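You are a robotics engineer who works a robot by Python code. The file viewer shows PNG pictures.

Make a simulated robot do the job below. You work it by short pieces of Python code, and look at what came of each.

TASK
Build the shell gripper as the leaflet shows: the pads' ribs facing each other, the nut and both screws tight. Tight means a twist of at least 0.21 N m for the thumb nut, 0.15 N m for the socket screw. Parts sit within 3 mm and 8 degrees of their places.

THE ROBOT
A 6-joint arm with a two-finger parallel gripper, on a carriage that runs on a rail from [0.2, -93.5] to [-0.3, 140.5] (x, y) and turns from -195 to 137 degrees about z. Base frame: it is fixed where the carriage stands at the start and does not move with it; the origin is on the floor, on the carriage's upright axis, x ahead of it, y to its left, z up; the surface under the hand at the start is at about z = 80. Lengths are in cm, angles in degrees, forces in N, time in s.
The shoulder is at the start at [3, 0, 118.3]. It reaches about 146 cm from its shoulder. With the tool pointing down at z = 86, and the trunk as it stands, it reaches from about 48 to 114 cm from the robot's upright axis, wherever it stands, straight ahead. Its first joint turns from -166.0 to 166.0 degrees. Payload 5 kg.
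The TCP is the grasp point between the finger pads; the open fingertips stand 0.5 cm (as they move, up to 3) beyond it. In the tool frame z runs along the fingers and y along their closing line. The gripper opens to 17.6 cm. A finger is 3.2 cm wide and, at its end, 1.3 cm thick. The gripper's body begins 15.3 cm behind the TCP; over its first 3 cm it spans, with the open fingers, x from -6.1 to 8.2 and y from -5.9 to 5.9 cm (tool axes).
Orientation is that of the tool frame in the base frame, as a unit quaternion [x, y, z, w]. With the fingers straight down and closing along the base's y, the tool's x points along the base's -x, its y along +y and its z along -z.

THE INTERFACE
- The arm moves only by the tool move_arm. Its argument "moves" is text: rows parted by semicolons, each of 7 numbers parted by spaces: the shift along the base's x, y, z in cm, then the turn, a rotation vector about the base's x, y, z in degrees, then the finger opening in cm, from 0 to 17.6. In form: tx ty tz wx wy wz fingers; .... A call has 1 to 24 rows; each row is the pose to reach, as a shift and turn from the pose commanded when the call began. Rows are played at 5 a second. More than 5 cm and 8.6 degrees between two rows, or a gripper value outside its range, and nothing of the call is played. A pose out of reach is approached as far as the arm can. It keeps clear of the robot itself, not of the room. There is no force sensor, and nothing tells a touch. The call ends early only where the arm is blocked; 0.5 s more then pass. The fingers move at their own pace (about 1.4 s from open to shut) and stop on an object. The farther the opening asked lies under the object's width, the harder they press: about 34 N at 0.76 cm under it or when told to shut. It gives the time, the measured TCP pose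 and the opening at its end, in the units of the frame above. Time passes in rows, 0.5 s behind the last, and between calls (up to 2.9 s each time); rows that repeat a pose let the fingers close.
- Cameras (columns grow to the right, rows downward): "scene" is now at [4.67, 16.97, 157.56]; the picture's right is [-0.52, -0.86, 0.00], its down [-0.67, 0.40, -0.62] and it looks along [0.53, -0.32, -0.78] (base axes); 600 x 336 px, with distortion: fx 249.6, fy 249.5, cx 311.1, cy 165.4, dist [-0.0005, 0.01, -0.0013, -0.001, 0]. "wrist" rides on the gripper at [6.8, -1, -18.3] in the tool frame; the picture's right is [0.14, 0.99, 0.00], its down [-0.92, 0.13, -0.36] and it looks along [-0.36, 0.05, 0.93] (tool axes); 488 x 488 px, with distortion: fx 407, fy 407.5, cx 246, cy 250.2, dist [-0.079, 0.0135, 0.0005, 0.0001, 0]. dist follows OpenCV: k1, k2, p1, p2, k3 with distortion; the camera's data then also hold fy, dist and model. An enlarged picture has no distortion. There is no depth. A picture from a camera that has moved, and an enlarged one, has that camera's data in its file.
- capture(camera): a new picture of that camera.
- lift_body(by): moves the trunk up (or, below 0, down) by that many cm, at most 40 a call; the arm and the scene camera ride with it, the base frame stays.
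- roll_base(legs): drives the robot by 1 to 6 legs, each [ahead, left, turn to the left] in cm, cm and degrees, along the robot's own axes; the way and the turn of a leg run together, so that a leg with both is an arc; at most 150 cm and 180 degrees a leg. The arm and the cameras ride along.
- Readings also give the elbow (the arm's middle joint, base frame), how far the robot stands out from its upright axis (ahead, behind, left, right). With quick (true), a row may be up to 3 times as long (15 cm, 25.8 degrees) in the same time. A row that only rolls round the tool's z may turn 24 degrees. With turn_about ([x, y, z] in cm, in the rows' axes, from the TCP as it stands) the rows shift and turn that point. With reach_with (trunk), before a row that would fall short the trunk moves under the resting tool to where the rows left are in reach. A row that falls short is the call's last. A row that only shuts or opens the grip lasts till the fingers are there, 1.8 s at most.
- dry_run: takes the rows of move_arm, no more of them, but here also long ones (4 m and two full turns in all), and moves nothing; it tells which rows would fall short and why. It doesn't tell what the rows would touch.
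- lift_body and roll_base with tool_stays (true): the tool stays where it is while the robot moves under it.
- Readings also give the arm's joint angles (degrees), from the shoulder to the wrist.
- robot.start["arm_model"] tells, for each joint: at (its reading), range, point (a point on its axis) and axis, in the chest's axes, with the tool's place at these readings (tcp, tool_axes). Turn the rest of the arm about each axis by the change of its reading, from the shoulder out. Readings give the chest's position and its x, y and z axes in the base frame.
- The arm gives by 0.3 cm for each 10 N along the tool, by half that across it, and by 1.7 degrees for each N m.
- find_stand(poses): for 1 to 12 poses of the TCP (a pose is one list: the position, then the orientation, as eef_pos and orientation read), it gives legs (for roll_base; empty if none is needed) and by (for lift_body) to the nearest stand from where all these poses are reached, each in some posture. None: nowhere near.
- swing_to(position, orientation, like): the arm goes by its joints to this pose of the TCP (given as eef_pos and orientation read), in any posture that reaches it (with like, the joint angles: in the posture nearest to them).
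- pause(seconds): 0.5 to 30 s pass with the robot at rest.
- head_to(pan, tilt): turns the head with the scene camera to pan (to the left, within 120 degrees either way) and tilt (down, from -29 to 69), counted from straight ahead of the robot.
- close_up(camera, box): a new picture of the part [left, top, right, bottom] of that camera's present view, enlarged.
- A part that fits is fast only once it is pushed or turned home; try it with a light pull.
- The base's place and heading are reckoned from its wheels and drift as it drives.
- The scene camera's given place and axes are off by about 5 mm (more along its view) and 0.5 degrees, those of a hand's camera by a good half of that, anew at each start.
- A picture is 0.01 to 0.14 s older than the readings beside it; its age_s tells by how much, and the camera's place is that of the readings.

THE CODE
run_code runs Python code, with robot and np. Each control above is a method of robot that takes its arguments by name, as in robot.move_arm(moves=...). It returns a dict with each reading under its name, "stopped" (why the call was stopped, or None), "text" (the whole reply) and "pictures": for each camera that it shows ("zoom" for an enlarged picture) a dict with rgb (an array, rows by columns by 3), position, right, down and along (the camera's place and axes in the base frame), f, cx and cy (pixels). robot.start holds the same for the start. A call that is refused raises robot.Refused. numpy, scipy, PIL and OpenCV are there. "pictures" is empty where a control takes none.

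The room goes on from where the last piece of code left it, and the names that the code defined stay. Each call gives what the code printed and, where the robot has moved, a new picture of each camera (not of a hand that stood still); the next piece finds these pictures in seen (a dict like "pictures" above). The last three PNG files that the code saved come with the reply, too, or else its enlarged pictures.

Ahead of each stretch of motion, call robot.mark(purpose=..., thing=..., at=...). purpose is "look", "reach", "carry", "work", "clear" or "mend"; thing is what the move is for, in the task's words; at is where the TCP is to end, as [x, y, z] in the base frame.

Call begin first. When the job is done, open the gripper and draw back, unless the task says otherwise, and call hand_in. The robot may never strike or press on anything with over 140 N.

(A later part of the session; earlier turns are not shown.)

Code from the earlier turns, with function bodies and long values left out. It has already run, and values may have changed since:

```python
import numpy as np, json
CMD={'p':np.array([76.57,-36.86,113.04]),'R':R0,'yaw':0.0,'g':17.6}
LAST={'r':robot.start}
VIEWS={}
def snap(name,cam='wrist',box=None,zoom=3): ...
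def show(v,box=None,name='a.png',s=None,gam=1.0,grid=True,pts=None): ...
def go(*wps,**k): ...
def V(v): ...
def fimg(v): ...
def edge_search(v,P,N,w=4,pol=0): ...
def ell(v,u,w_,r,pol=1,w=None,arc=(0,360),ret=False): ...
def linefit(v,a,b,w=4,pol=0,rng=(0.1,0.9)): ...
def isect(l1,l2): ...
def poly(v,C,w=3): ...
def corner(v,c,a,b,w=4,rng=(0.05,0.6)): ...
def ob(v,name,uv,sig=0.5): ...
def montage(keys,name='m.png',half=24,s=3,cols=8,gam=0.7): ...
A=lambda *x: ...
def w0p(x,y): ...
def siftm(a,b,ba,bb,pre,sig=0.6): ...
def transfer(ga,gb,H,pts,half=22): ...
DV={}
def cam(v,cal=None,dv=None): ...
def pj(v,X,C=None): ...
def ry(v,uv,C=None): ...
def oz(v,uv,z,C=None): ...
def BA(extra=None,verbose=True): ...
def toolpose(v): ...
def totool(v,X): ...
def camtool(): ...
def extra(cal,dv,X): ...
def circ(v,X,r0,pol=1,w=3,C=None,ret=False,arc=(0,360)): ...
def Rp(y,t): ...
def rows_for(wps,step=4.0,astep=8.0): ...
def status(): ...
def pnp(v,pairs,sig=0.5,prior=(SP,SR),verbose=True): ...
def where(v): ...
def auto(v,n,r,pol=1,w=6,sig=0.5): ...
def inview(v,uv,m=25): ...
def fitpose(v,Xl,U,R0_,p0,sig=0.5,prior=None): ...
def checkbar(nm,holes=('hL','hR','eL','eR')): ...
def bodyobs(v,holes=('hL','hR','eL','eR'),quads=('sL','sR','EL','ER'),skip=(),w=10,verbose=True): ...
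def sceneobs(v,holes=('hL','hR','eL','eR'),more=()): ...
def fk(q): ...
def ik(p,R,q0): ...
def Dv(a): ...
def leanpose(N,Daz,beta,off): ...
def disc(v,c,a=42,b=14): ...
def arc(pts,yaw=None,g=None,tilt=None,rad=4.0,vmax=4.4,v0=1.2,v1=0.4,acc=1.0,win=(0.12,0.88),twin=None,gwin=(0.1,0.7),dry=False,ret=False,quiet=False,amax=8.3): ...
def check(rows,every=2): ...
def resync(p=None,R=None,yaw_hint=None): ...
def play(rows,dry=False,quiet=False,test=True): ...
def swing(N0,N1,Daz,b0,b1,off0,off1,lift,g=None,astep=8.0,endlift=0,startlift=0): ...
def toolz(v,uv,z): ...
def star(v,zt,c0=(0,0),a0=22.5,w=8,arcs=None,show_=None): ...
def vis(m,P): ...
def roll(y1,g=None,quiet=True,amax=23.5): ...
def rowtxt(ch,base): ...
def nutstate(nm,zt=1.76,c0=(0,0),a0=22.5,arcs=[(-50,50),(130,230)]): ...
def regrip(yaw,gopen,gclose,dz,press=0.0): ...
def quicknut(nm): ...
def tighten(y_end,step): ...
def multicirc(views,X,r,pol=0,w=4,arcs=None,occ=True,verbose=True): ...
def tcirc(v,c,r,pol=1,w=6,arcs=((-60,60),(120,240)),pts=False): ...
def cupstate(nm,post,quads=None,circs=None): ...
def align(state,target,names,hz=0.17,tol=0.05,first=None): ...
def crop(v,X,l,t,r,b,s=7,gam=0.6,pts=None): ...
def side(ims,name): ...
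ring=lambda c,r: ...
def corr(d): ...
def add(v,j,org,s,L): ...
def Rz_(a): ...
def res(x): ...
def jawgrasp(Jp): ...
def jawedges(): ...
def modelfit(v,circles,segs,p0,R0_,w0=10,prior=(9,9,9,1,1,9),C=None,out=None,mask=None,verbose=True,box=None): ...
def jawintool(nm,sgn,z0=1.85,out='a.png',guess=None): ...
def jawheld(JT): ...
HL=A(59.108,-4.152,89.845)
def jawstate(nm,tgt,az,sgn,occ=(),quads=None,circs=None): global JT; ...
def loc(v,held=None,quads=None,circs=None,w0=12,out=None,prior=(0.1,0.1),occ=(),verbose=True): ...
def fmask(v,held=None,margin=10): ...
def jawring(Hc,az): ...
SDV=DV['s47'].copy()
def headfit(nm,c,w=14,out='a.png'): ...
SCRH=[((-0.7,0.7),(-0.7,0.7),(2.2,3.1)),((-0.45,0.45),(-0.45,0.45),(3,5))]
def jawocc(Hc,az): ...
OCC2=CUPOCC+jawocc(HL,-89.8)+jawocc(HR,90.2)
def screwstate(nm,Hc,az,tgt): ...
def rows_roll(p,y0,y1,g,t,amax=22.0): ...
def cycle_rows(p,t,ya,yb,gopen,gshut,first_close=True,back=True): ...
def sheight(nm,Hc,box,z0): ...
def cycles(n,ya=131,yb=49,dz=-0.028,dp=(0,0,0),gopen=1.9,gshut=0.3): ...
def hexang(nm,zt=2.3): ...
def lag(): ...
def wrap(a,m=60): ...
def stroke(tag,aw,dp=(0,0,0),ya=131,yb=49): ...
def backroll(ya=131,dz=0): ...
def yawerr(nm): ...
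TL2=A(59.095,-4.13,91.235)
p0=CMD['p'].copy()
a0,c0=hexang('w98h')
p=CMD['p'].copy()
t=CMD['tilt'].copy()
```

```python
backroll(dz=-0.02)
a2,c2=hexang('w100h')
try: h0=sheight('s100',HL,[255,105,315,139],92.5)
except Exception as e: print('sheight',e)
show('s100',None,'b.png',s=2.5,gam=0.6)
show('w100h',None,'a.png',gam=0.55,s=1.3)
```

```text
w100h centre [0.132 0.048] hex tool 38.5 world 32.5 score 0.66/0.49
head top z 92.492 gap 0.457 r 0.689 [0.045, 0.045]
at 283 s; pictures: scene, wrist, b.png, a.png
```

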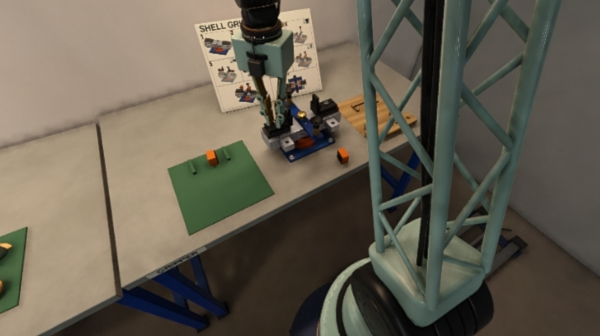

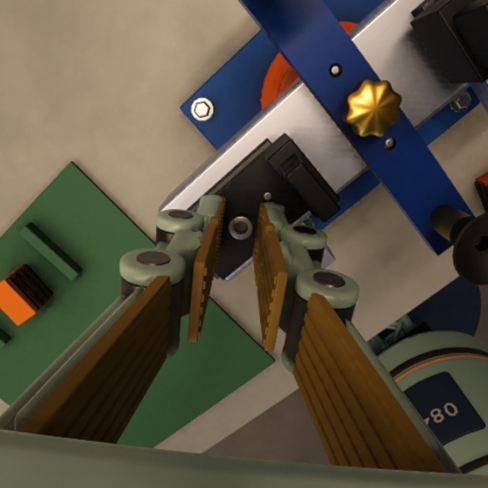

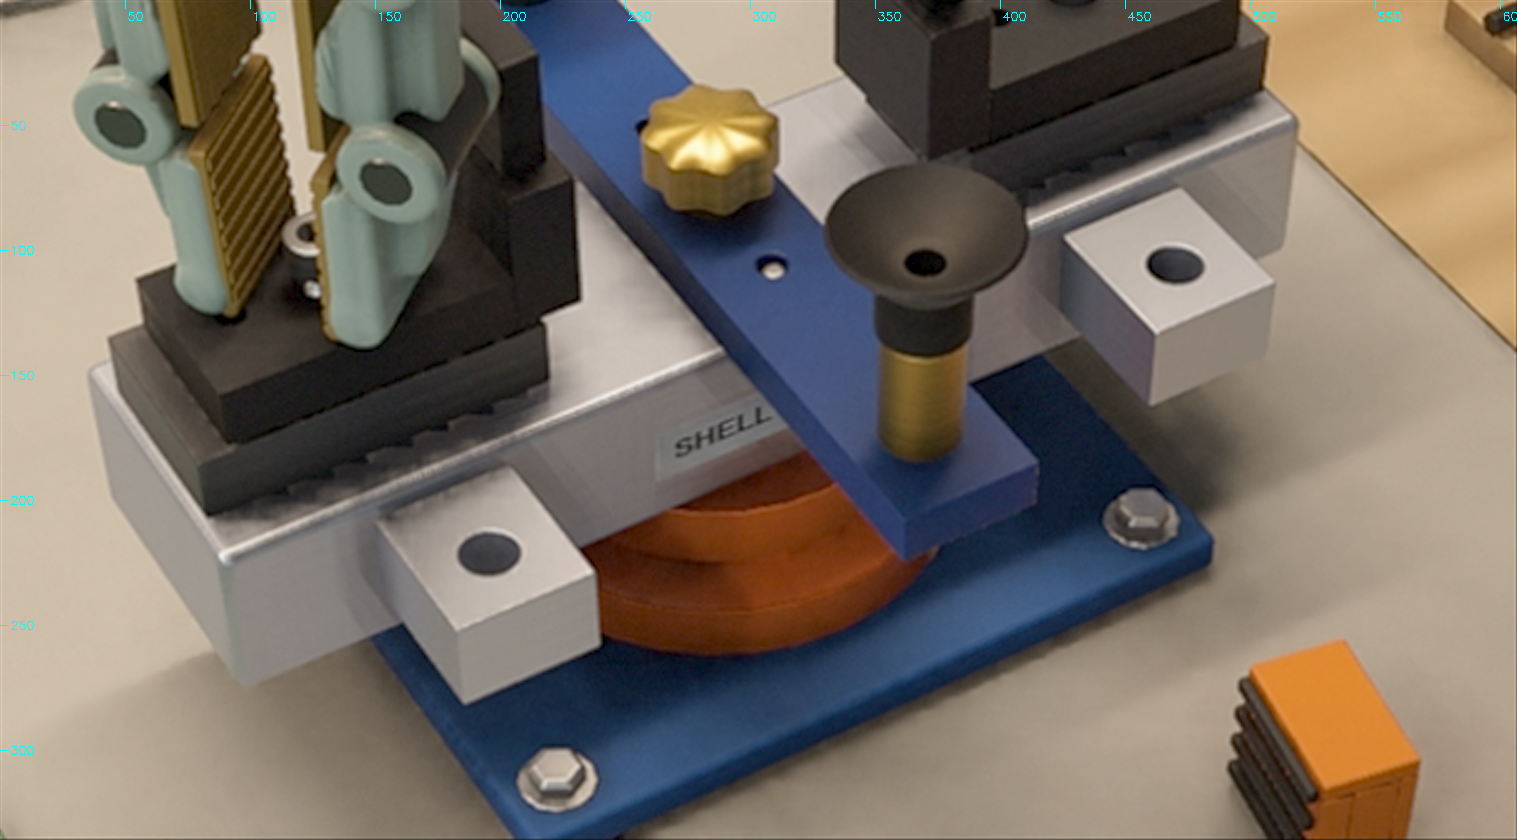

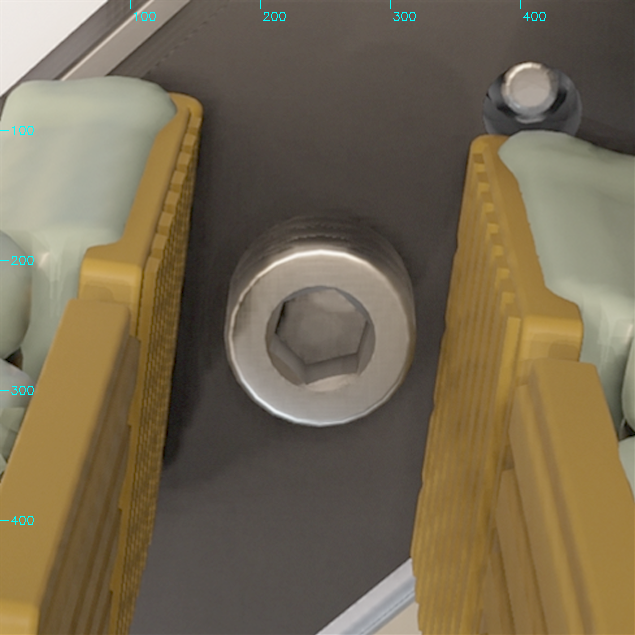

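```python
cycles(5,dp=(0.04,-0.09,0))
a2,c2=hexang('w101h');print('expected',(32.5-5*82)%60)
p_,R_=None,None
try: h0=sheight('s101',HL,[262,112,298,139],92.35)
except Exception as e: print('sheight',e)
show('s101',None,'b.png',s=2.5,gam=0.6)
show('w101h',None,'a.png',gam=0.55,s=1.3)
```

```text
t 301.7 cmd [59.02  -3.992 94.506] yaw 131.00 g 1.90 tilt [-0.35  0.1 ] | meas-cmd [-0.12  -0.128 -0.116] rot [ 0.407 -0.252  0.075] gap 1.87 j [3.9, 18.8, 0.0, 125.9, -0.1, 35.3, -135.1]
w101h centre [-0.048  0.036] hex tool 29.0 world 42.0 score 0.72/0.51
expected 42.5
head top z 92.343 gap 0.308 r 0.651 [0.019, 0.019]
at 302 s; pictures: scene, wrist, b.png, a.png
```

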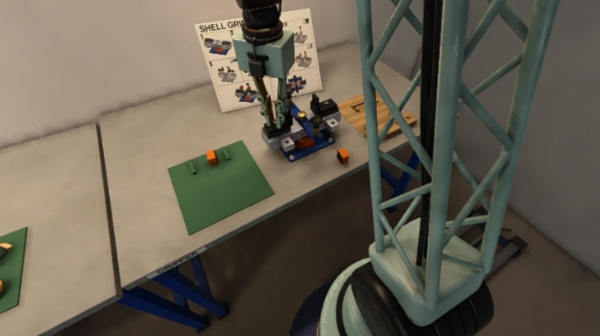

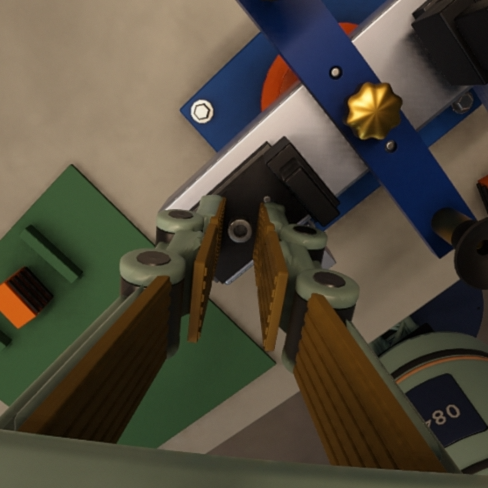

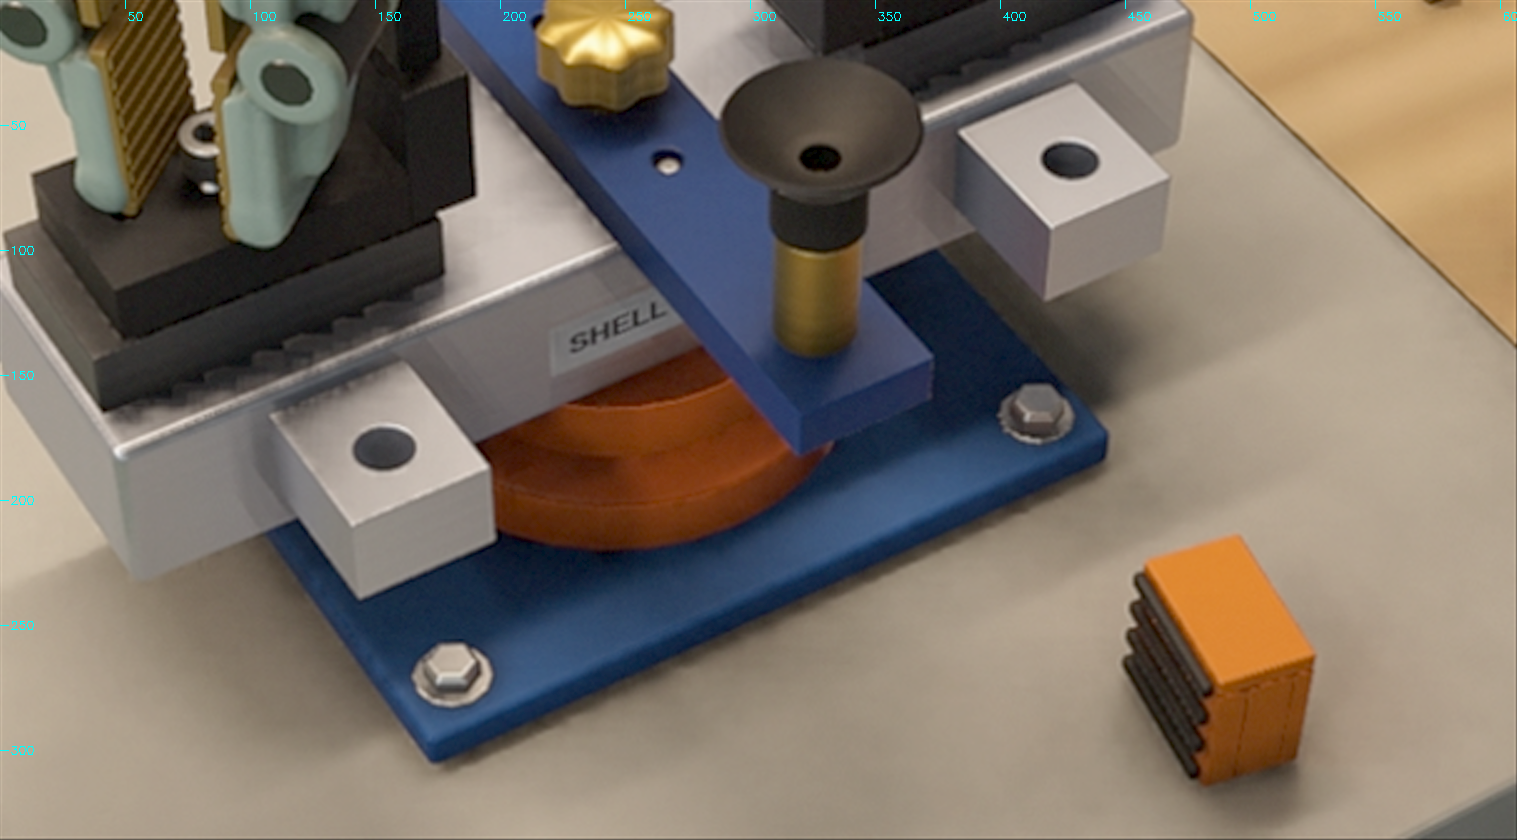

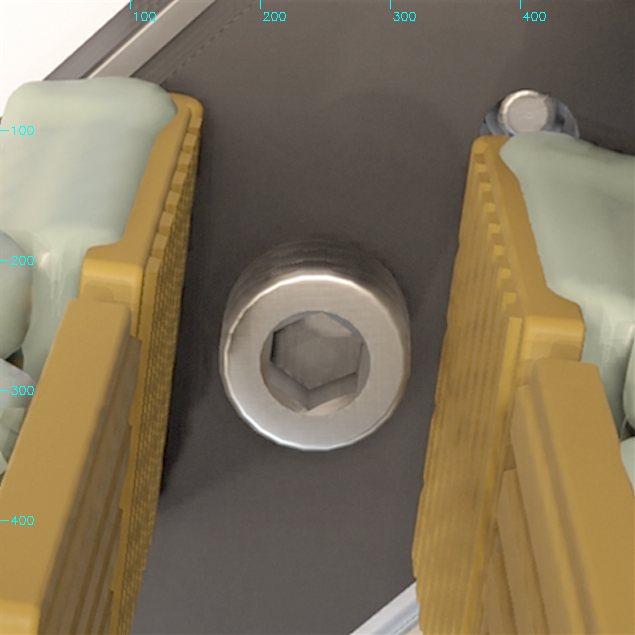

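```python
cycles(10,dz=-0.02)
a3,c3=hexang('w102h');print('expected',(a2-10*82)%60)
try: h0=sheight('s102',HL,[262,112,298,139],92.06)
except Exception as e: print('sheight',e)
show('s102',None,'b.png',s=2.5,gam=0.6)
show('w102h',None,'a.png',gam=0.55,s=1.3)
```

```text
t 338.9 cmd [59.02  -3.992 94.306] yaw 131.00 g 1.90 tilt [-0.35  0.1 ] | meas-cmd [-0.09  -0.138 -0.016] rot [0.398 0.006 0.434] gap 1.95 j [4.0, 18.9, 0.0, 125.8, 0.1, 35.4, -135.8]
w102h centre [-0.012 -0.036] hex tool 16.5 world 54.5 score 0.67/0.48
expected 2.0004786888932813
head top z 92.064 gap 0.029 r 0.666 [0.032, 0.032]
at 339 s; pictures: scene, wrist, b.png, a.png
```

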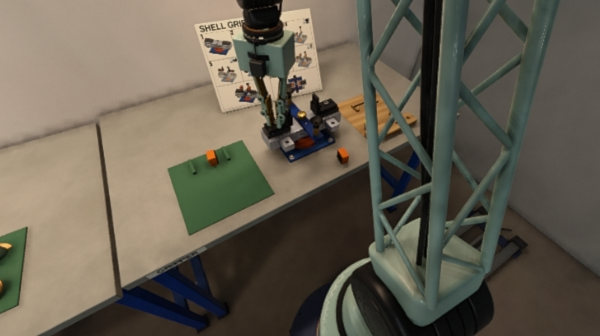

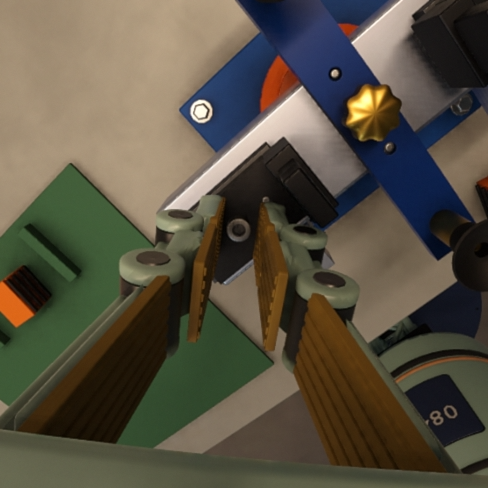

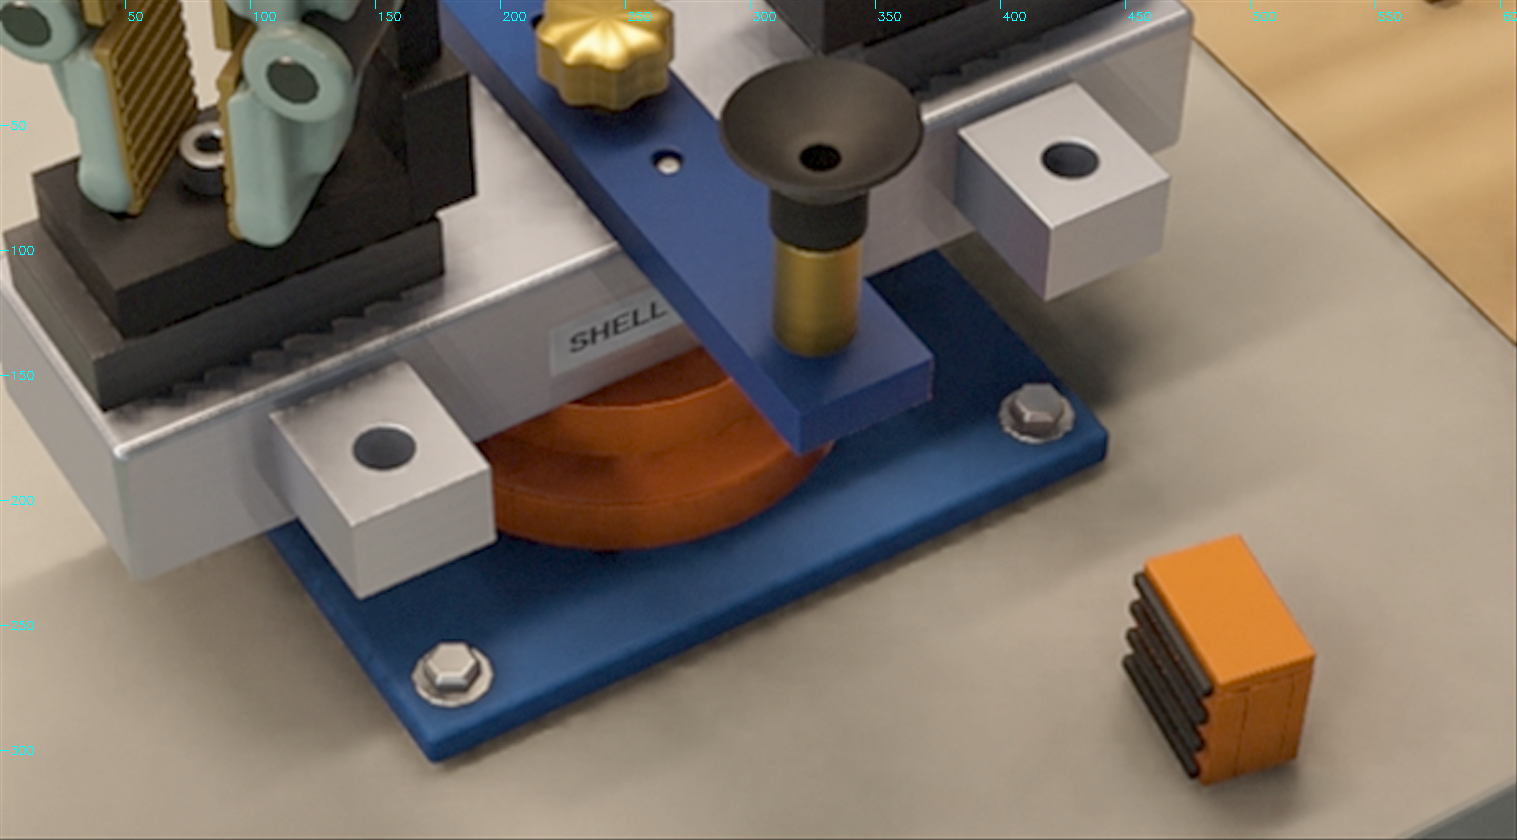

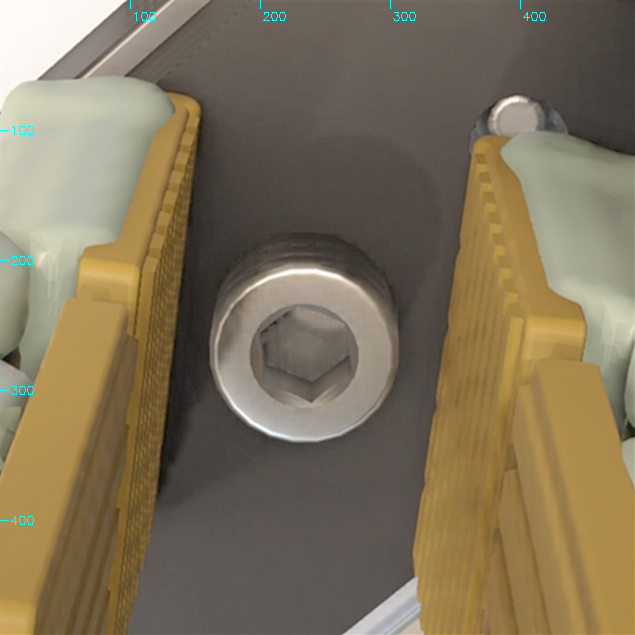

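```python
aw=a3
for i in range(4):
    aw,sl=stroke('w103_%d'%i,aw)
    if abs(sl)>5 or lag()>0.5: break
    backroll(dz=-0.005)
status()
show('w103_%d'%i,None,'a.png',gam=0.55,s=1.3)
```

```text
w103_0 centre [ 0.036 -0.012] hex tool 16.5 world 32.5 score 0.94/0.79
   slip(mod 60) -0.0 lag -0.07 gap 1.28
w103_1 centre [ 0.012 -0.024] hex tool 16.5 world 32.5 score 0.94/0.80
   slip(mod 60) 22.0 lag 0.54 gap 1.29
t 344.6 cmd [59.02  -3.992 94.301] yaw 49.00 g 0.30 tilt [-0.35  0.1 ] | meas-cmd [ 0.08  -0.088 -0.041] rot [-0.123 -0.44   0.544] gap 1.29 j [3.7, 18.8, 0.0, 126.0, -0.7, 34.8, -52.8]
at 345 s; pictures: scene, wrist, a.png
```

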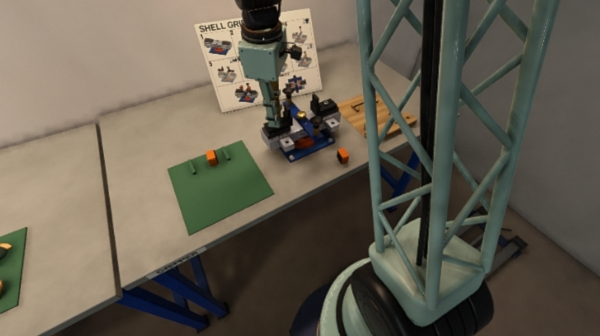

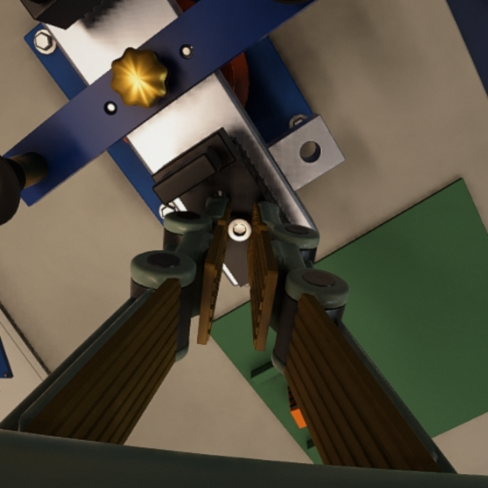

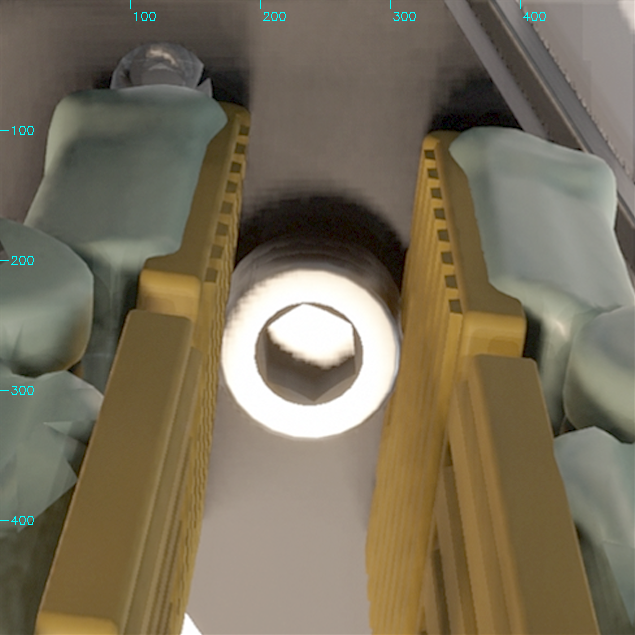

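```python
p=CMD['p'].copy();t=CMD['tilt'].copy()
def rawlag(): return lag(), LAST['r']['joint angles'][-1]
play([(p,49,1.9,t)]+rows_roll(p,49,89,1.9,t)+[(p,89,1.9,t),(p,89,0.0,t)]+[(p,y,0.0,t) for y in (79,69,59,52,49,49)],quiet=True)
status();aw2,c=hexang('w104');print('turned',wrap(aw2-aw),rawlag())
snap('w104f');p1,R1=loc('w104f',SCRH,occ=OCC2)
h0=sheight('s104',HL,[262,112,298,139],92.0)
show('s104',None,'b.png',s=2.5,gam=0.6)
show('w104',None,'a.png',gam=0.55,s=1.3)
```

```text
t 348.1 cmd [59.02  -3.992 94.301] yaw 49.00 g 0.00 tilt [-0.35  0.1 ] | meas-cmd [-0.09  -0.138  0.049] rot [-0.076 -0.544  0.544] gap 1.29 j [3.8, 18.7, 0.0, 126.2, -0.7, 34.7, -52.9]
w104 centre [-0.096 -0.012] hex tool 20.0 world 29.0 score 0.95/0.80
turned -3.50000417438946 (np.float64(0.5440040019288337), -52.9)
loc w104f [-0.058 -0.135 -0.067 -0.281  0.108 -0.01 ] n 282 / 297 med 0.37 in 0.81
tool [59.003 -4.213 94.303] -cmd [-0.017 -0.221  0.001] rot-cmd [ 0.106 -0.734  0.441]
head top z 92.065 gap 0.030 r 0.508 [0.012, 0.012]
at 348 s; pictures: scene, wrist, b.png, a.png
```

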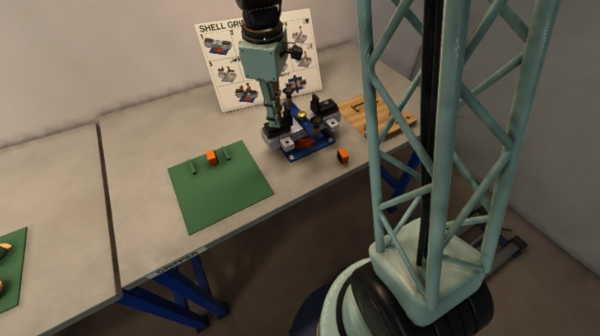

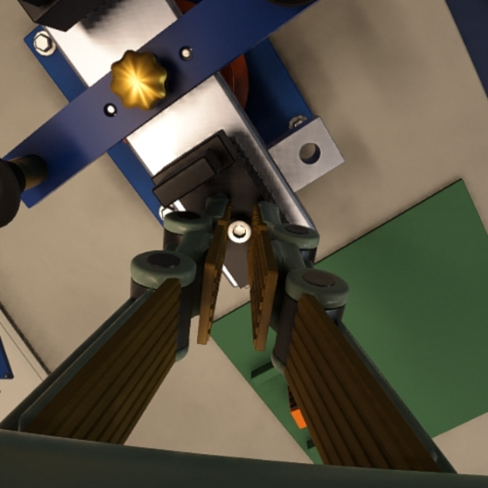

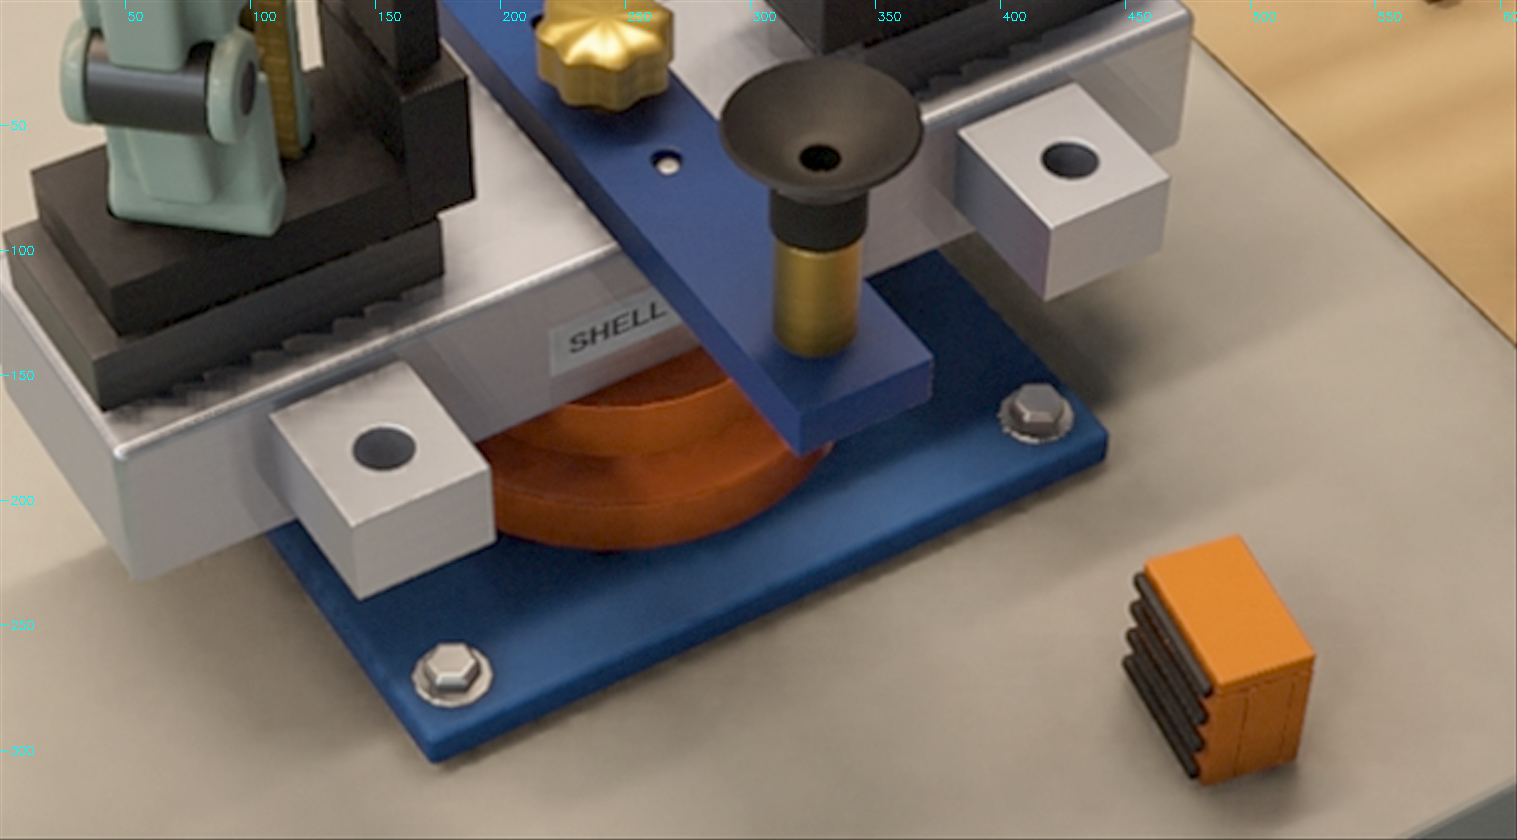

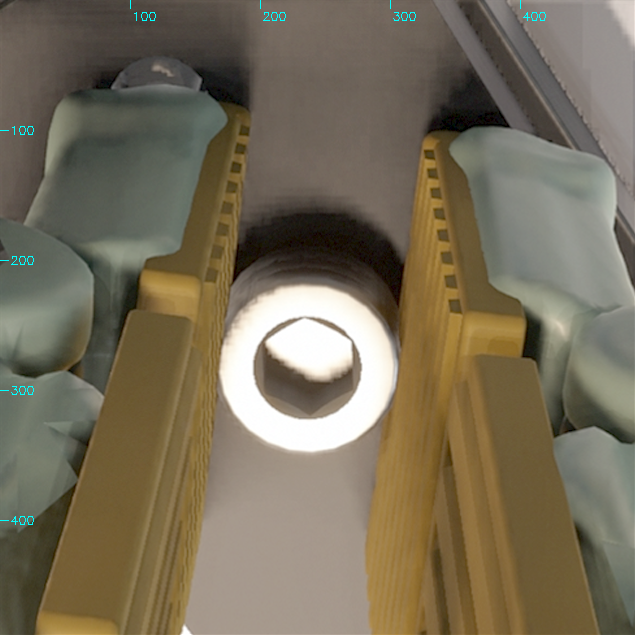

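```python
snap('s105a','scene',[185,135,240,180],6);DV['s105a']=SDV
snap('s105b','scene',[320,135,365,175],6);DV['s105b']=SDV
show('s105a',None,'a.png',s=2,gam=0.7);show('s105b',None,'b.png',s=2,gam=0.7)
```

```text
at 348 s; pictures: a.png, b.png
```

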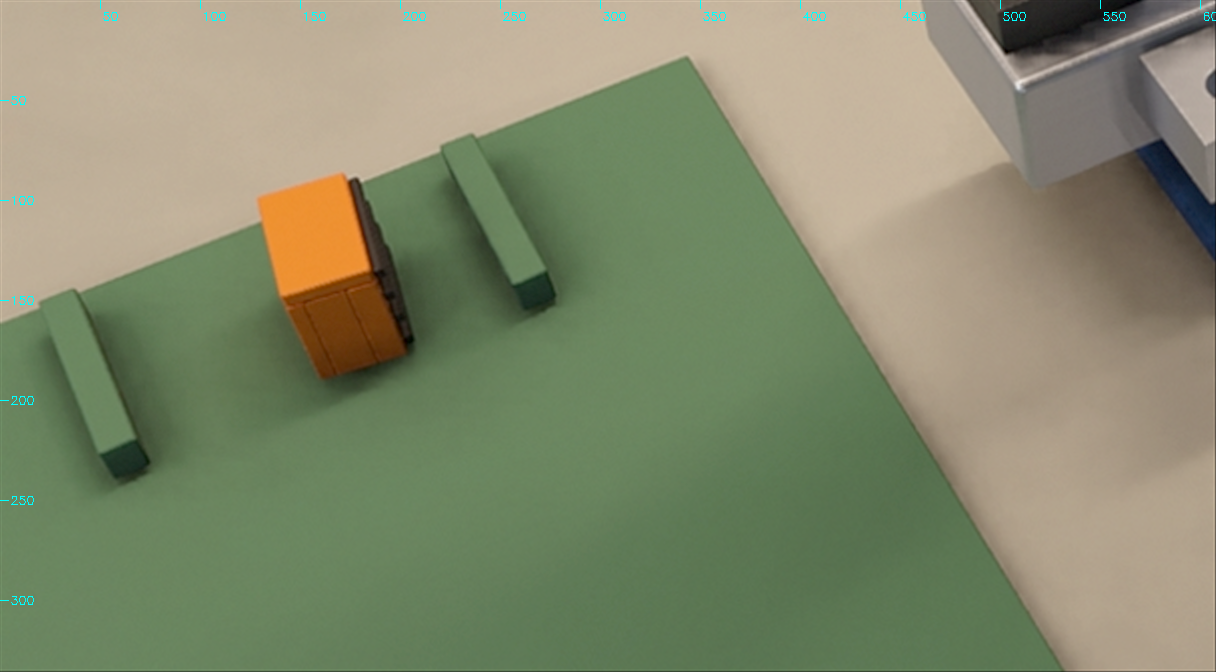

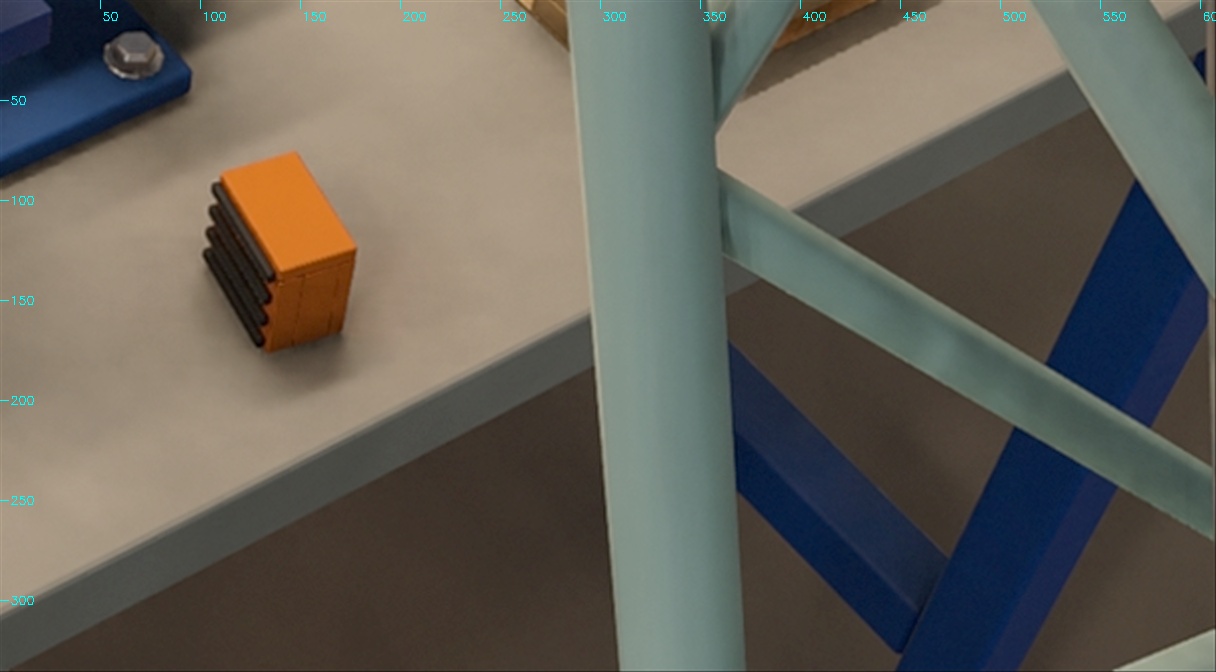

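```python
PA=A(66.3,16.9,82.5);PB=A(44.5,-20.2,82)
def findviews(X,minf=800,margin=60):
    o=[]
    for n,v in VIEWS.items():
        if 'cmd_p' not in v or v['f']<minf: continue
        try:
            c,R=cam(n)
        except Exception: continue
        z=((X-c)@R)[2]
        if z<5: continue
        u=pj(n,X)[0];H_,W_=v['rgb'].shape[:2]
        if margin<u[0]<W_-margin and margin<u[1]<H_-margin: o.append((n,round(z,1),n in DV,np.round(u).astype(int).tolist(),np.round(c,0).tolist()))
    return o
for x in findviews(PA): print('A',x)
for x in findviews(PB): print('B',x)
show('s105a',[110,70,230,200],'a.png',s=7,gam=0.6);show('s105b',[85,60,205,190],'b.png',s=7,gam=0.6)
```

```text
A ('s0', np.float64(91.8), True, [415, 701], [5.0, 17.0, 158.0])
A ('w2', np.float64(46.0), True, [1065, 950], [52.0, -3.0, 123.0])
A ('s2', np.float64(91.8), False, [415, 701], [5.0, 17.0, 158.0])
A ('s3', np.float64(91.8), True, [497, 482], [5.0, 17.0, 158.0])
A ('s11', np.float64(80.1), True, [353, 566], [4.0, 17.0, 143.0])
A ('w15', np.float64(46.9), True, [461, 68], [32.0, 51.0, 96.0])
A ('w15f', np.float64(46.9), True, [548, 451], [32.0, 51.0, 96.0])
A ('w24', np.float64(39.6), True, [160, 1089], [61.0, -14.0, 116.0])
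A ('w33', np.float64(40.5), True, [403, 1470], [60.0, -20.0, 112.0])
A ('w56', np.float64(28.6), False, [733, 1351], [45.0, 11.0, 104.0])
A ('w58', np.float64(39.2), True, [456, 1266], [60.0, -13.0, 113.0])
A ('w59', np.float64(38.6), True, [453, 1270], [60.0, -13.0, 113.0])
A ('w60', np.float64(38.1), True, [445, 1286], [60.0, -13.0, 112.0])
A ('w61', np.float64(37.8), True, [444, 1295], [60.0, -13.0, 112.0])
A ('w93', np.float64(36.4), True, [89, 893], [64.0, -9.0, 115.0])
A ('w94', np.float64(36.0), True, [77, 894], [64.0, -9.0, 115.0])
A ('w95', np.float64(35.7), True, [70, 896], [64.0, -9.0, 115.0])
A ('w96', np.float64(35.3), True, [65, 898], [64.0, -9.0, 114.0])
A ('w99', np.float64(39.0), True, [948, 1274], [55.0, -10.0, 113.0])
A ('w104f', np.float64(38.6), True, [946, 1291], [55.0, -10.0, 113.0])
A ('s105a', np.float64(80.0), True, [149, 113], [5.0, 17.0, 143.0])
B ('s0', np.float64(92.8), True, [998, 703], [5.0, 17.0, 158.0])
B ('s1', np.float64(92.8), True, [360, 724], [5.0, 17.0, 158.0])
B ('s2', np.float64(92.8), False, [998, 703], [5.0, 17.0, 158.0])
B ('w10', np.float64(23.2), True, [935, 1016], [43.0, -33.0, 102.0])
B ('s10', np.float64(92.8), False, [240, 245], [5.0, 17.0, 158.0])
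B ('s11', np.float64(81.1), True, [1021, 570], [4.0, 17.0, 143.0])
B ('w11', np.float64(31.5), False, [894, 828], [43.0, -33.0, 111.0])
B ('w12', np.float64(22.3), False, [1318, 500], [44.0, -30.0, 105.0])
B ('w24', np.float64(32.6), True, [1444, 433], [61.0, -14.0, 116.0])
B ('w25', np.float64(36.3), True, [1139, 996], [66.0, -16.0, 114.0])
B ('w26', np.float64(35.8), True, [1147, 1010], [66.0, -16.0, 113.0])
B ('w27', np.float64(35.4), True, [1150, 1025], [66.0, -16.0, 113.0])
B ('w28', np.float64(36.6), True, [745, 1151], [66.0, -10.0, 112.0])
B ('w29', np.float64(35.1), True, [1145, 1028], [66.0, -16.0, 112.0])
B ('w30', np.float64(34.6), True, [350, 998], [62.0, -7.0, 112.0])
B ('w31_0', np.float64(36.3), True, [749, 1159], [66.0, -11.0, 112.0])
B ('w31_1', np.float64(36.3), True, [749, 1153], [66.0, -11.0, 112.0])
B ('w32', np.float64(36.2), True, [748, 1160], [66.0, -10.0, 112.0])
B ('w33', np.float64(28.7), True, [1435, 445], [60.0, -20.0, 112.0])
B ('w34', np.float64(28.1), True, [1426, 378], [59.0, -21.0, 112.0])
B ('w49', np.float64(32.4), True, [551, 313], [44.0, -14.0, 117.0])
B ('w50', np.float64(32.1), True, [543, 323], [43.0, -14.0, 116.0])
B ('w51', np.float64(32.0), True, [542, 327], [43.0, -14.0, 116.0])
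B ('w52', np.float64(32.1), True, [545, 325], [43.0, -14.0, 116.0])
B ('w53', np.float64(31.6), True, [540, 319], [43.0, -14.0, 116.0])
B ('w54', np.float64(30.9), True, [534, 318], [43.0, -14.0, 115.0])
B ('w55', np.float64(30.7), True, [537, 316], [43.0, -14.0, 115.0])
B ('w64', np.float64(32.7), True, [1307, 730], [60.0, -29.0, 113.0])
B ('w65', np.float64(32.1), True, [1314, 731], [60.0, -28.0, 113.0])
B ('w66', np.float64(31.7), True, [1322, 741], [60.0, -29.0, 112.0])
B ('w67', np.float64(31.4), True, [1329, 745], [60.0, -29.0, 112.0])
B ('w68', np.float64(31.9), True, [1267, 677], [50.0, -35.0, 113.0])
B ('w72', np.float64(38.1), True, [1045, 988], [64.0, -28.0, 115.0])
B ('w73', np.float64(37.5), True, [1034, 999], [64.0, -27.0, 115.0])
B ('w74', np.float64(37.3), True, [1033, 1006], [64.0, -28.0, 115.0])
B ('w75', np.float64(36.1), True, [1045, 1023], [64.0, -27.0, 113.0])
B ('w76', np.float64(36.1), True, [1048, 1027], [64.0, -28.0, 113.0])
B ('w77', np.float64(29.5), True, [1336, 372], [55.0, -28.0, 113.0])
B ('w78', np.float64(36.2), True, [1040, 1025], [64.0, -28.0, 113.0])
B ('w82', np.float64(29.0), True, [1343, 364], [55.0, -28.0, 113.0])
B ('w83', np.float64(29.0), True, [1342, 356], [55.0, -28.0, 113.0])
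B ('w84', np.float64(29.1), True, [1341, 365], [55.0, -28.0, 113.0])
B ('w85', np.float64(29.0), True, [1338, 360], [55.0, -28.0, 113.0])
B ('w86', np.float64(29.0), True, [1343, 363], [55.0, -28.0, 113.0])
B ('w87', np.float64(29.0), True, [1342, 358], [55.0, -28.0, 113.0])
B ('w88', np.float64(29.0), True, [1341, 360], [55.0, -28.0, 113.0])
B ('w89', np.float64(30.2), True, [1317, 357], [55.0, -28.0, 114.0])
B ('s101', np.float64(81.1), True, [490, 253], [5.0, 17.0, 143.0])
B ('s102', np.float64(81.1), True, [490, 253], [5.0, 17.0, 143.0])
B ('s104', np.float64(81.1), True, [490, 253], [5.0, 17.0, 143.0])
B ('s105b', np.float64(81.1), True, [142, 116], [5.0, 17.0, 143.0])
at 348 s; pictures: a.png, b.png
```

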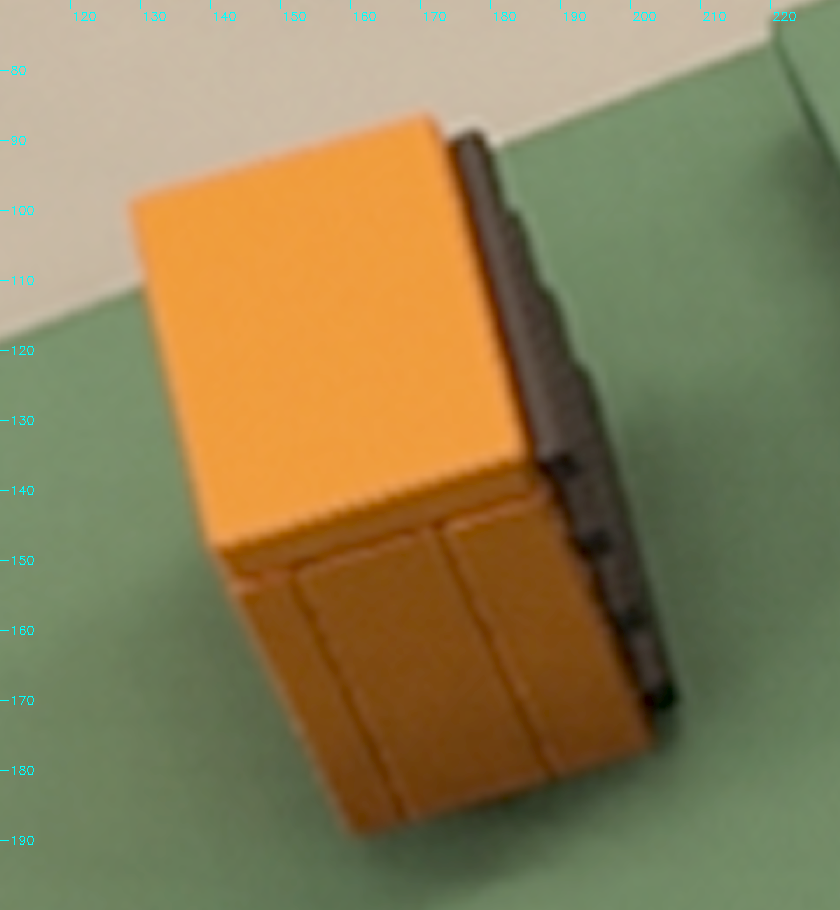

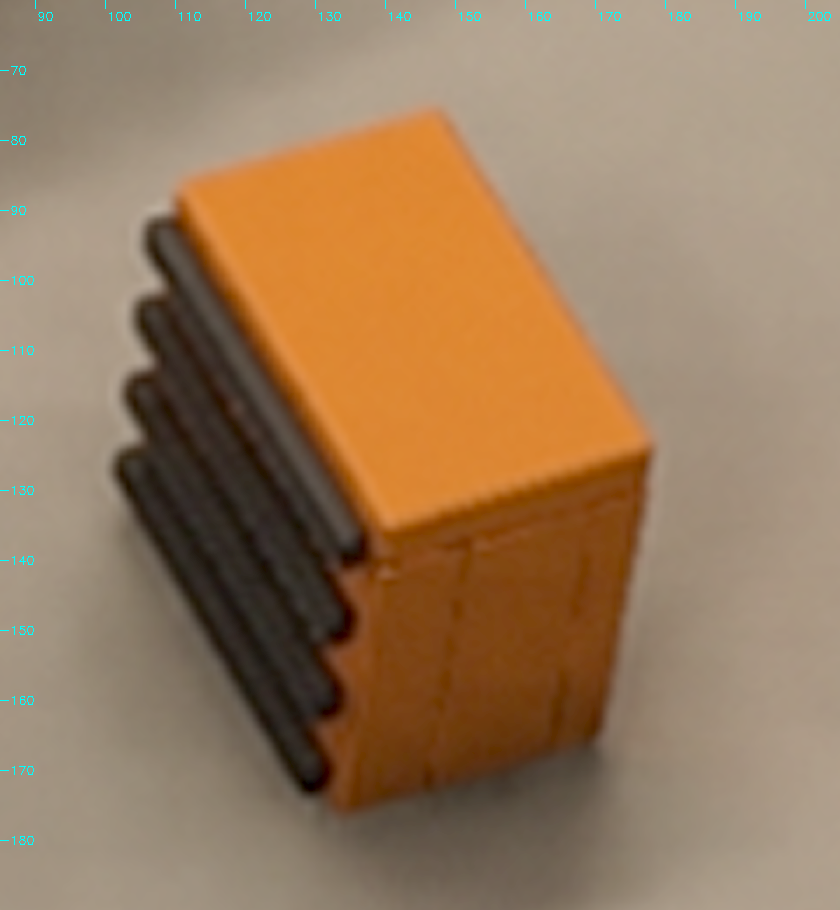

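```python
def cr(n,X,h=130,s=2.0,gam=0.6,pts=None):
    u=pj(n,X)[0];return show(n,[u[0]-h,u[1]-h,u[0]+h,u[1]+h],None,s,gam,True,pts)
side([cr(n,PB) for n in('w49','w67','w77')],'a.png')
side([cr(n,PB) for n in('w10','w28','w33')],'b.png')
side([cr(n,PA) for n in('w2','w58','w93')],'c.png')
```

```text
at 348 s; pictures: a.png, b.png, c.png
```

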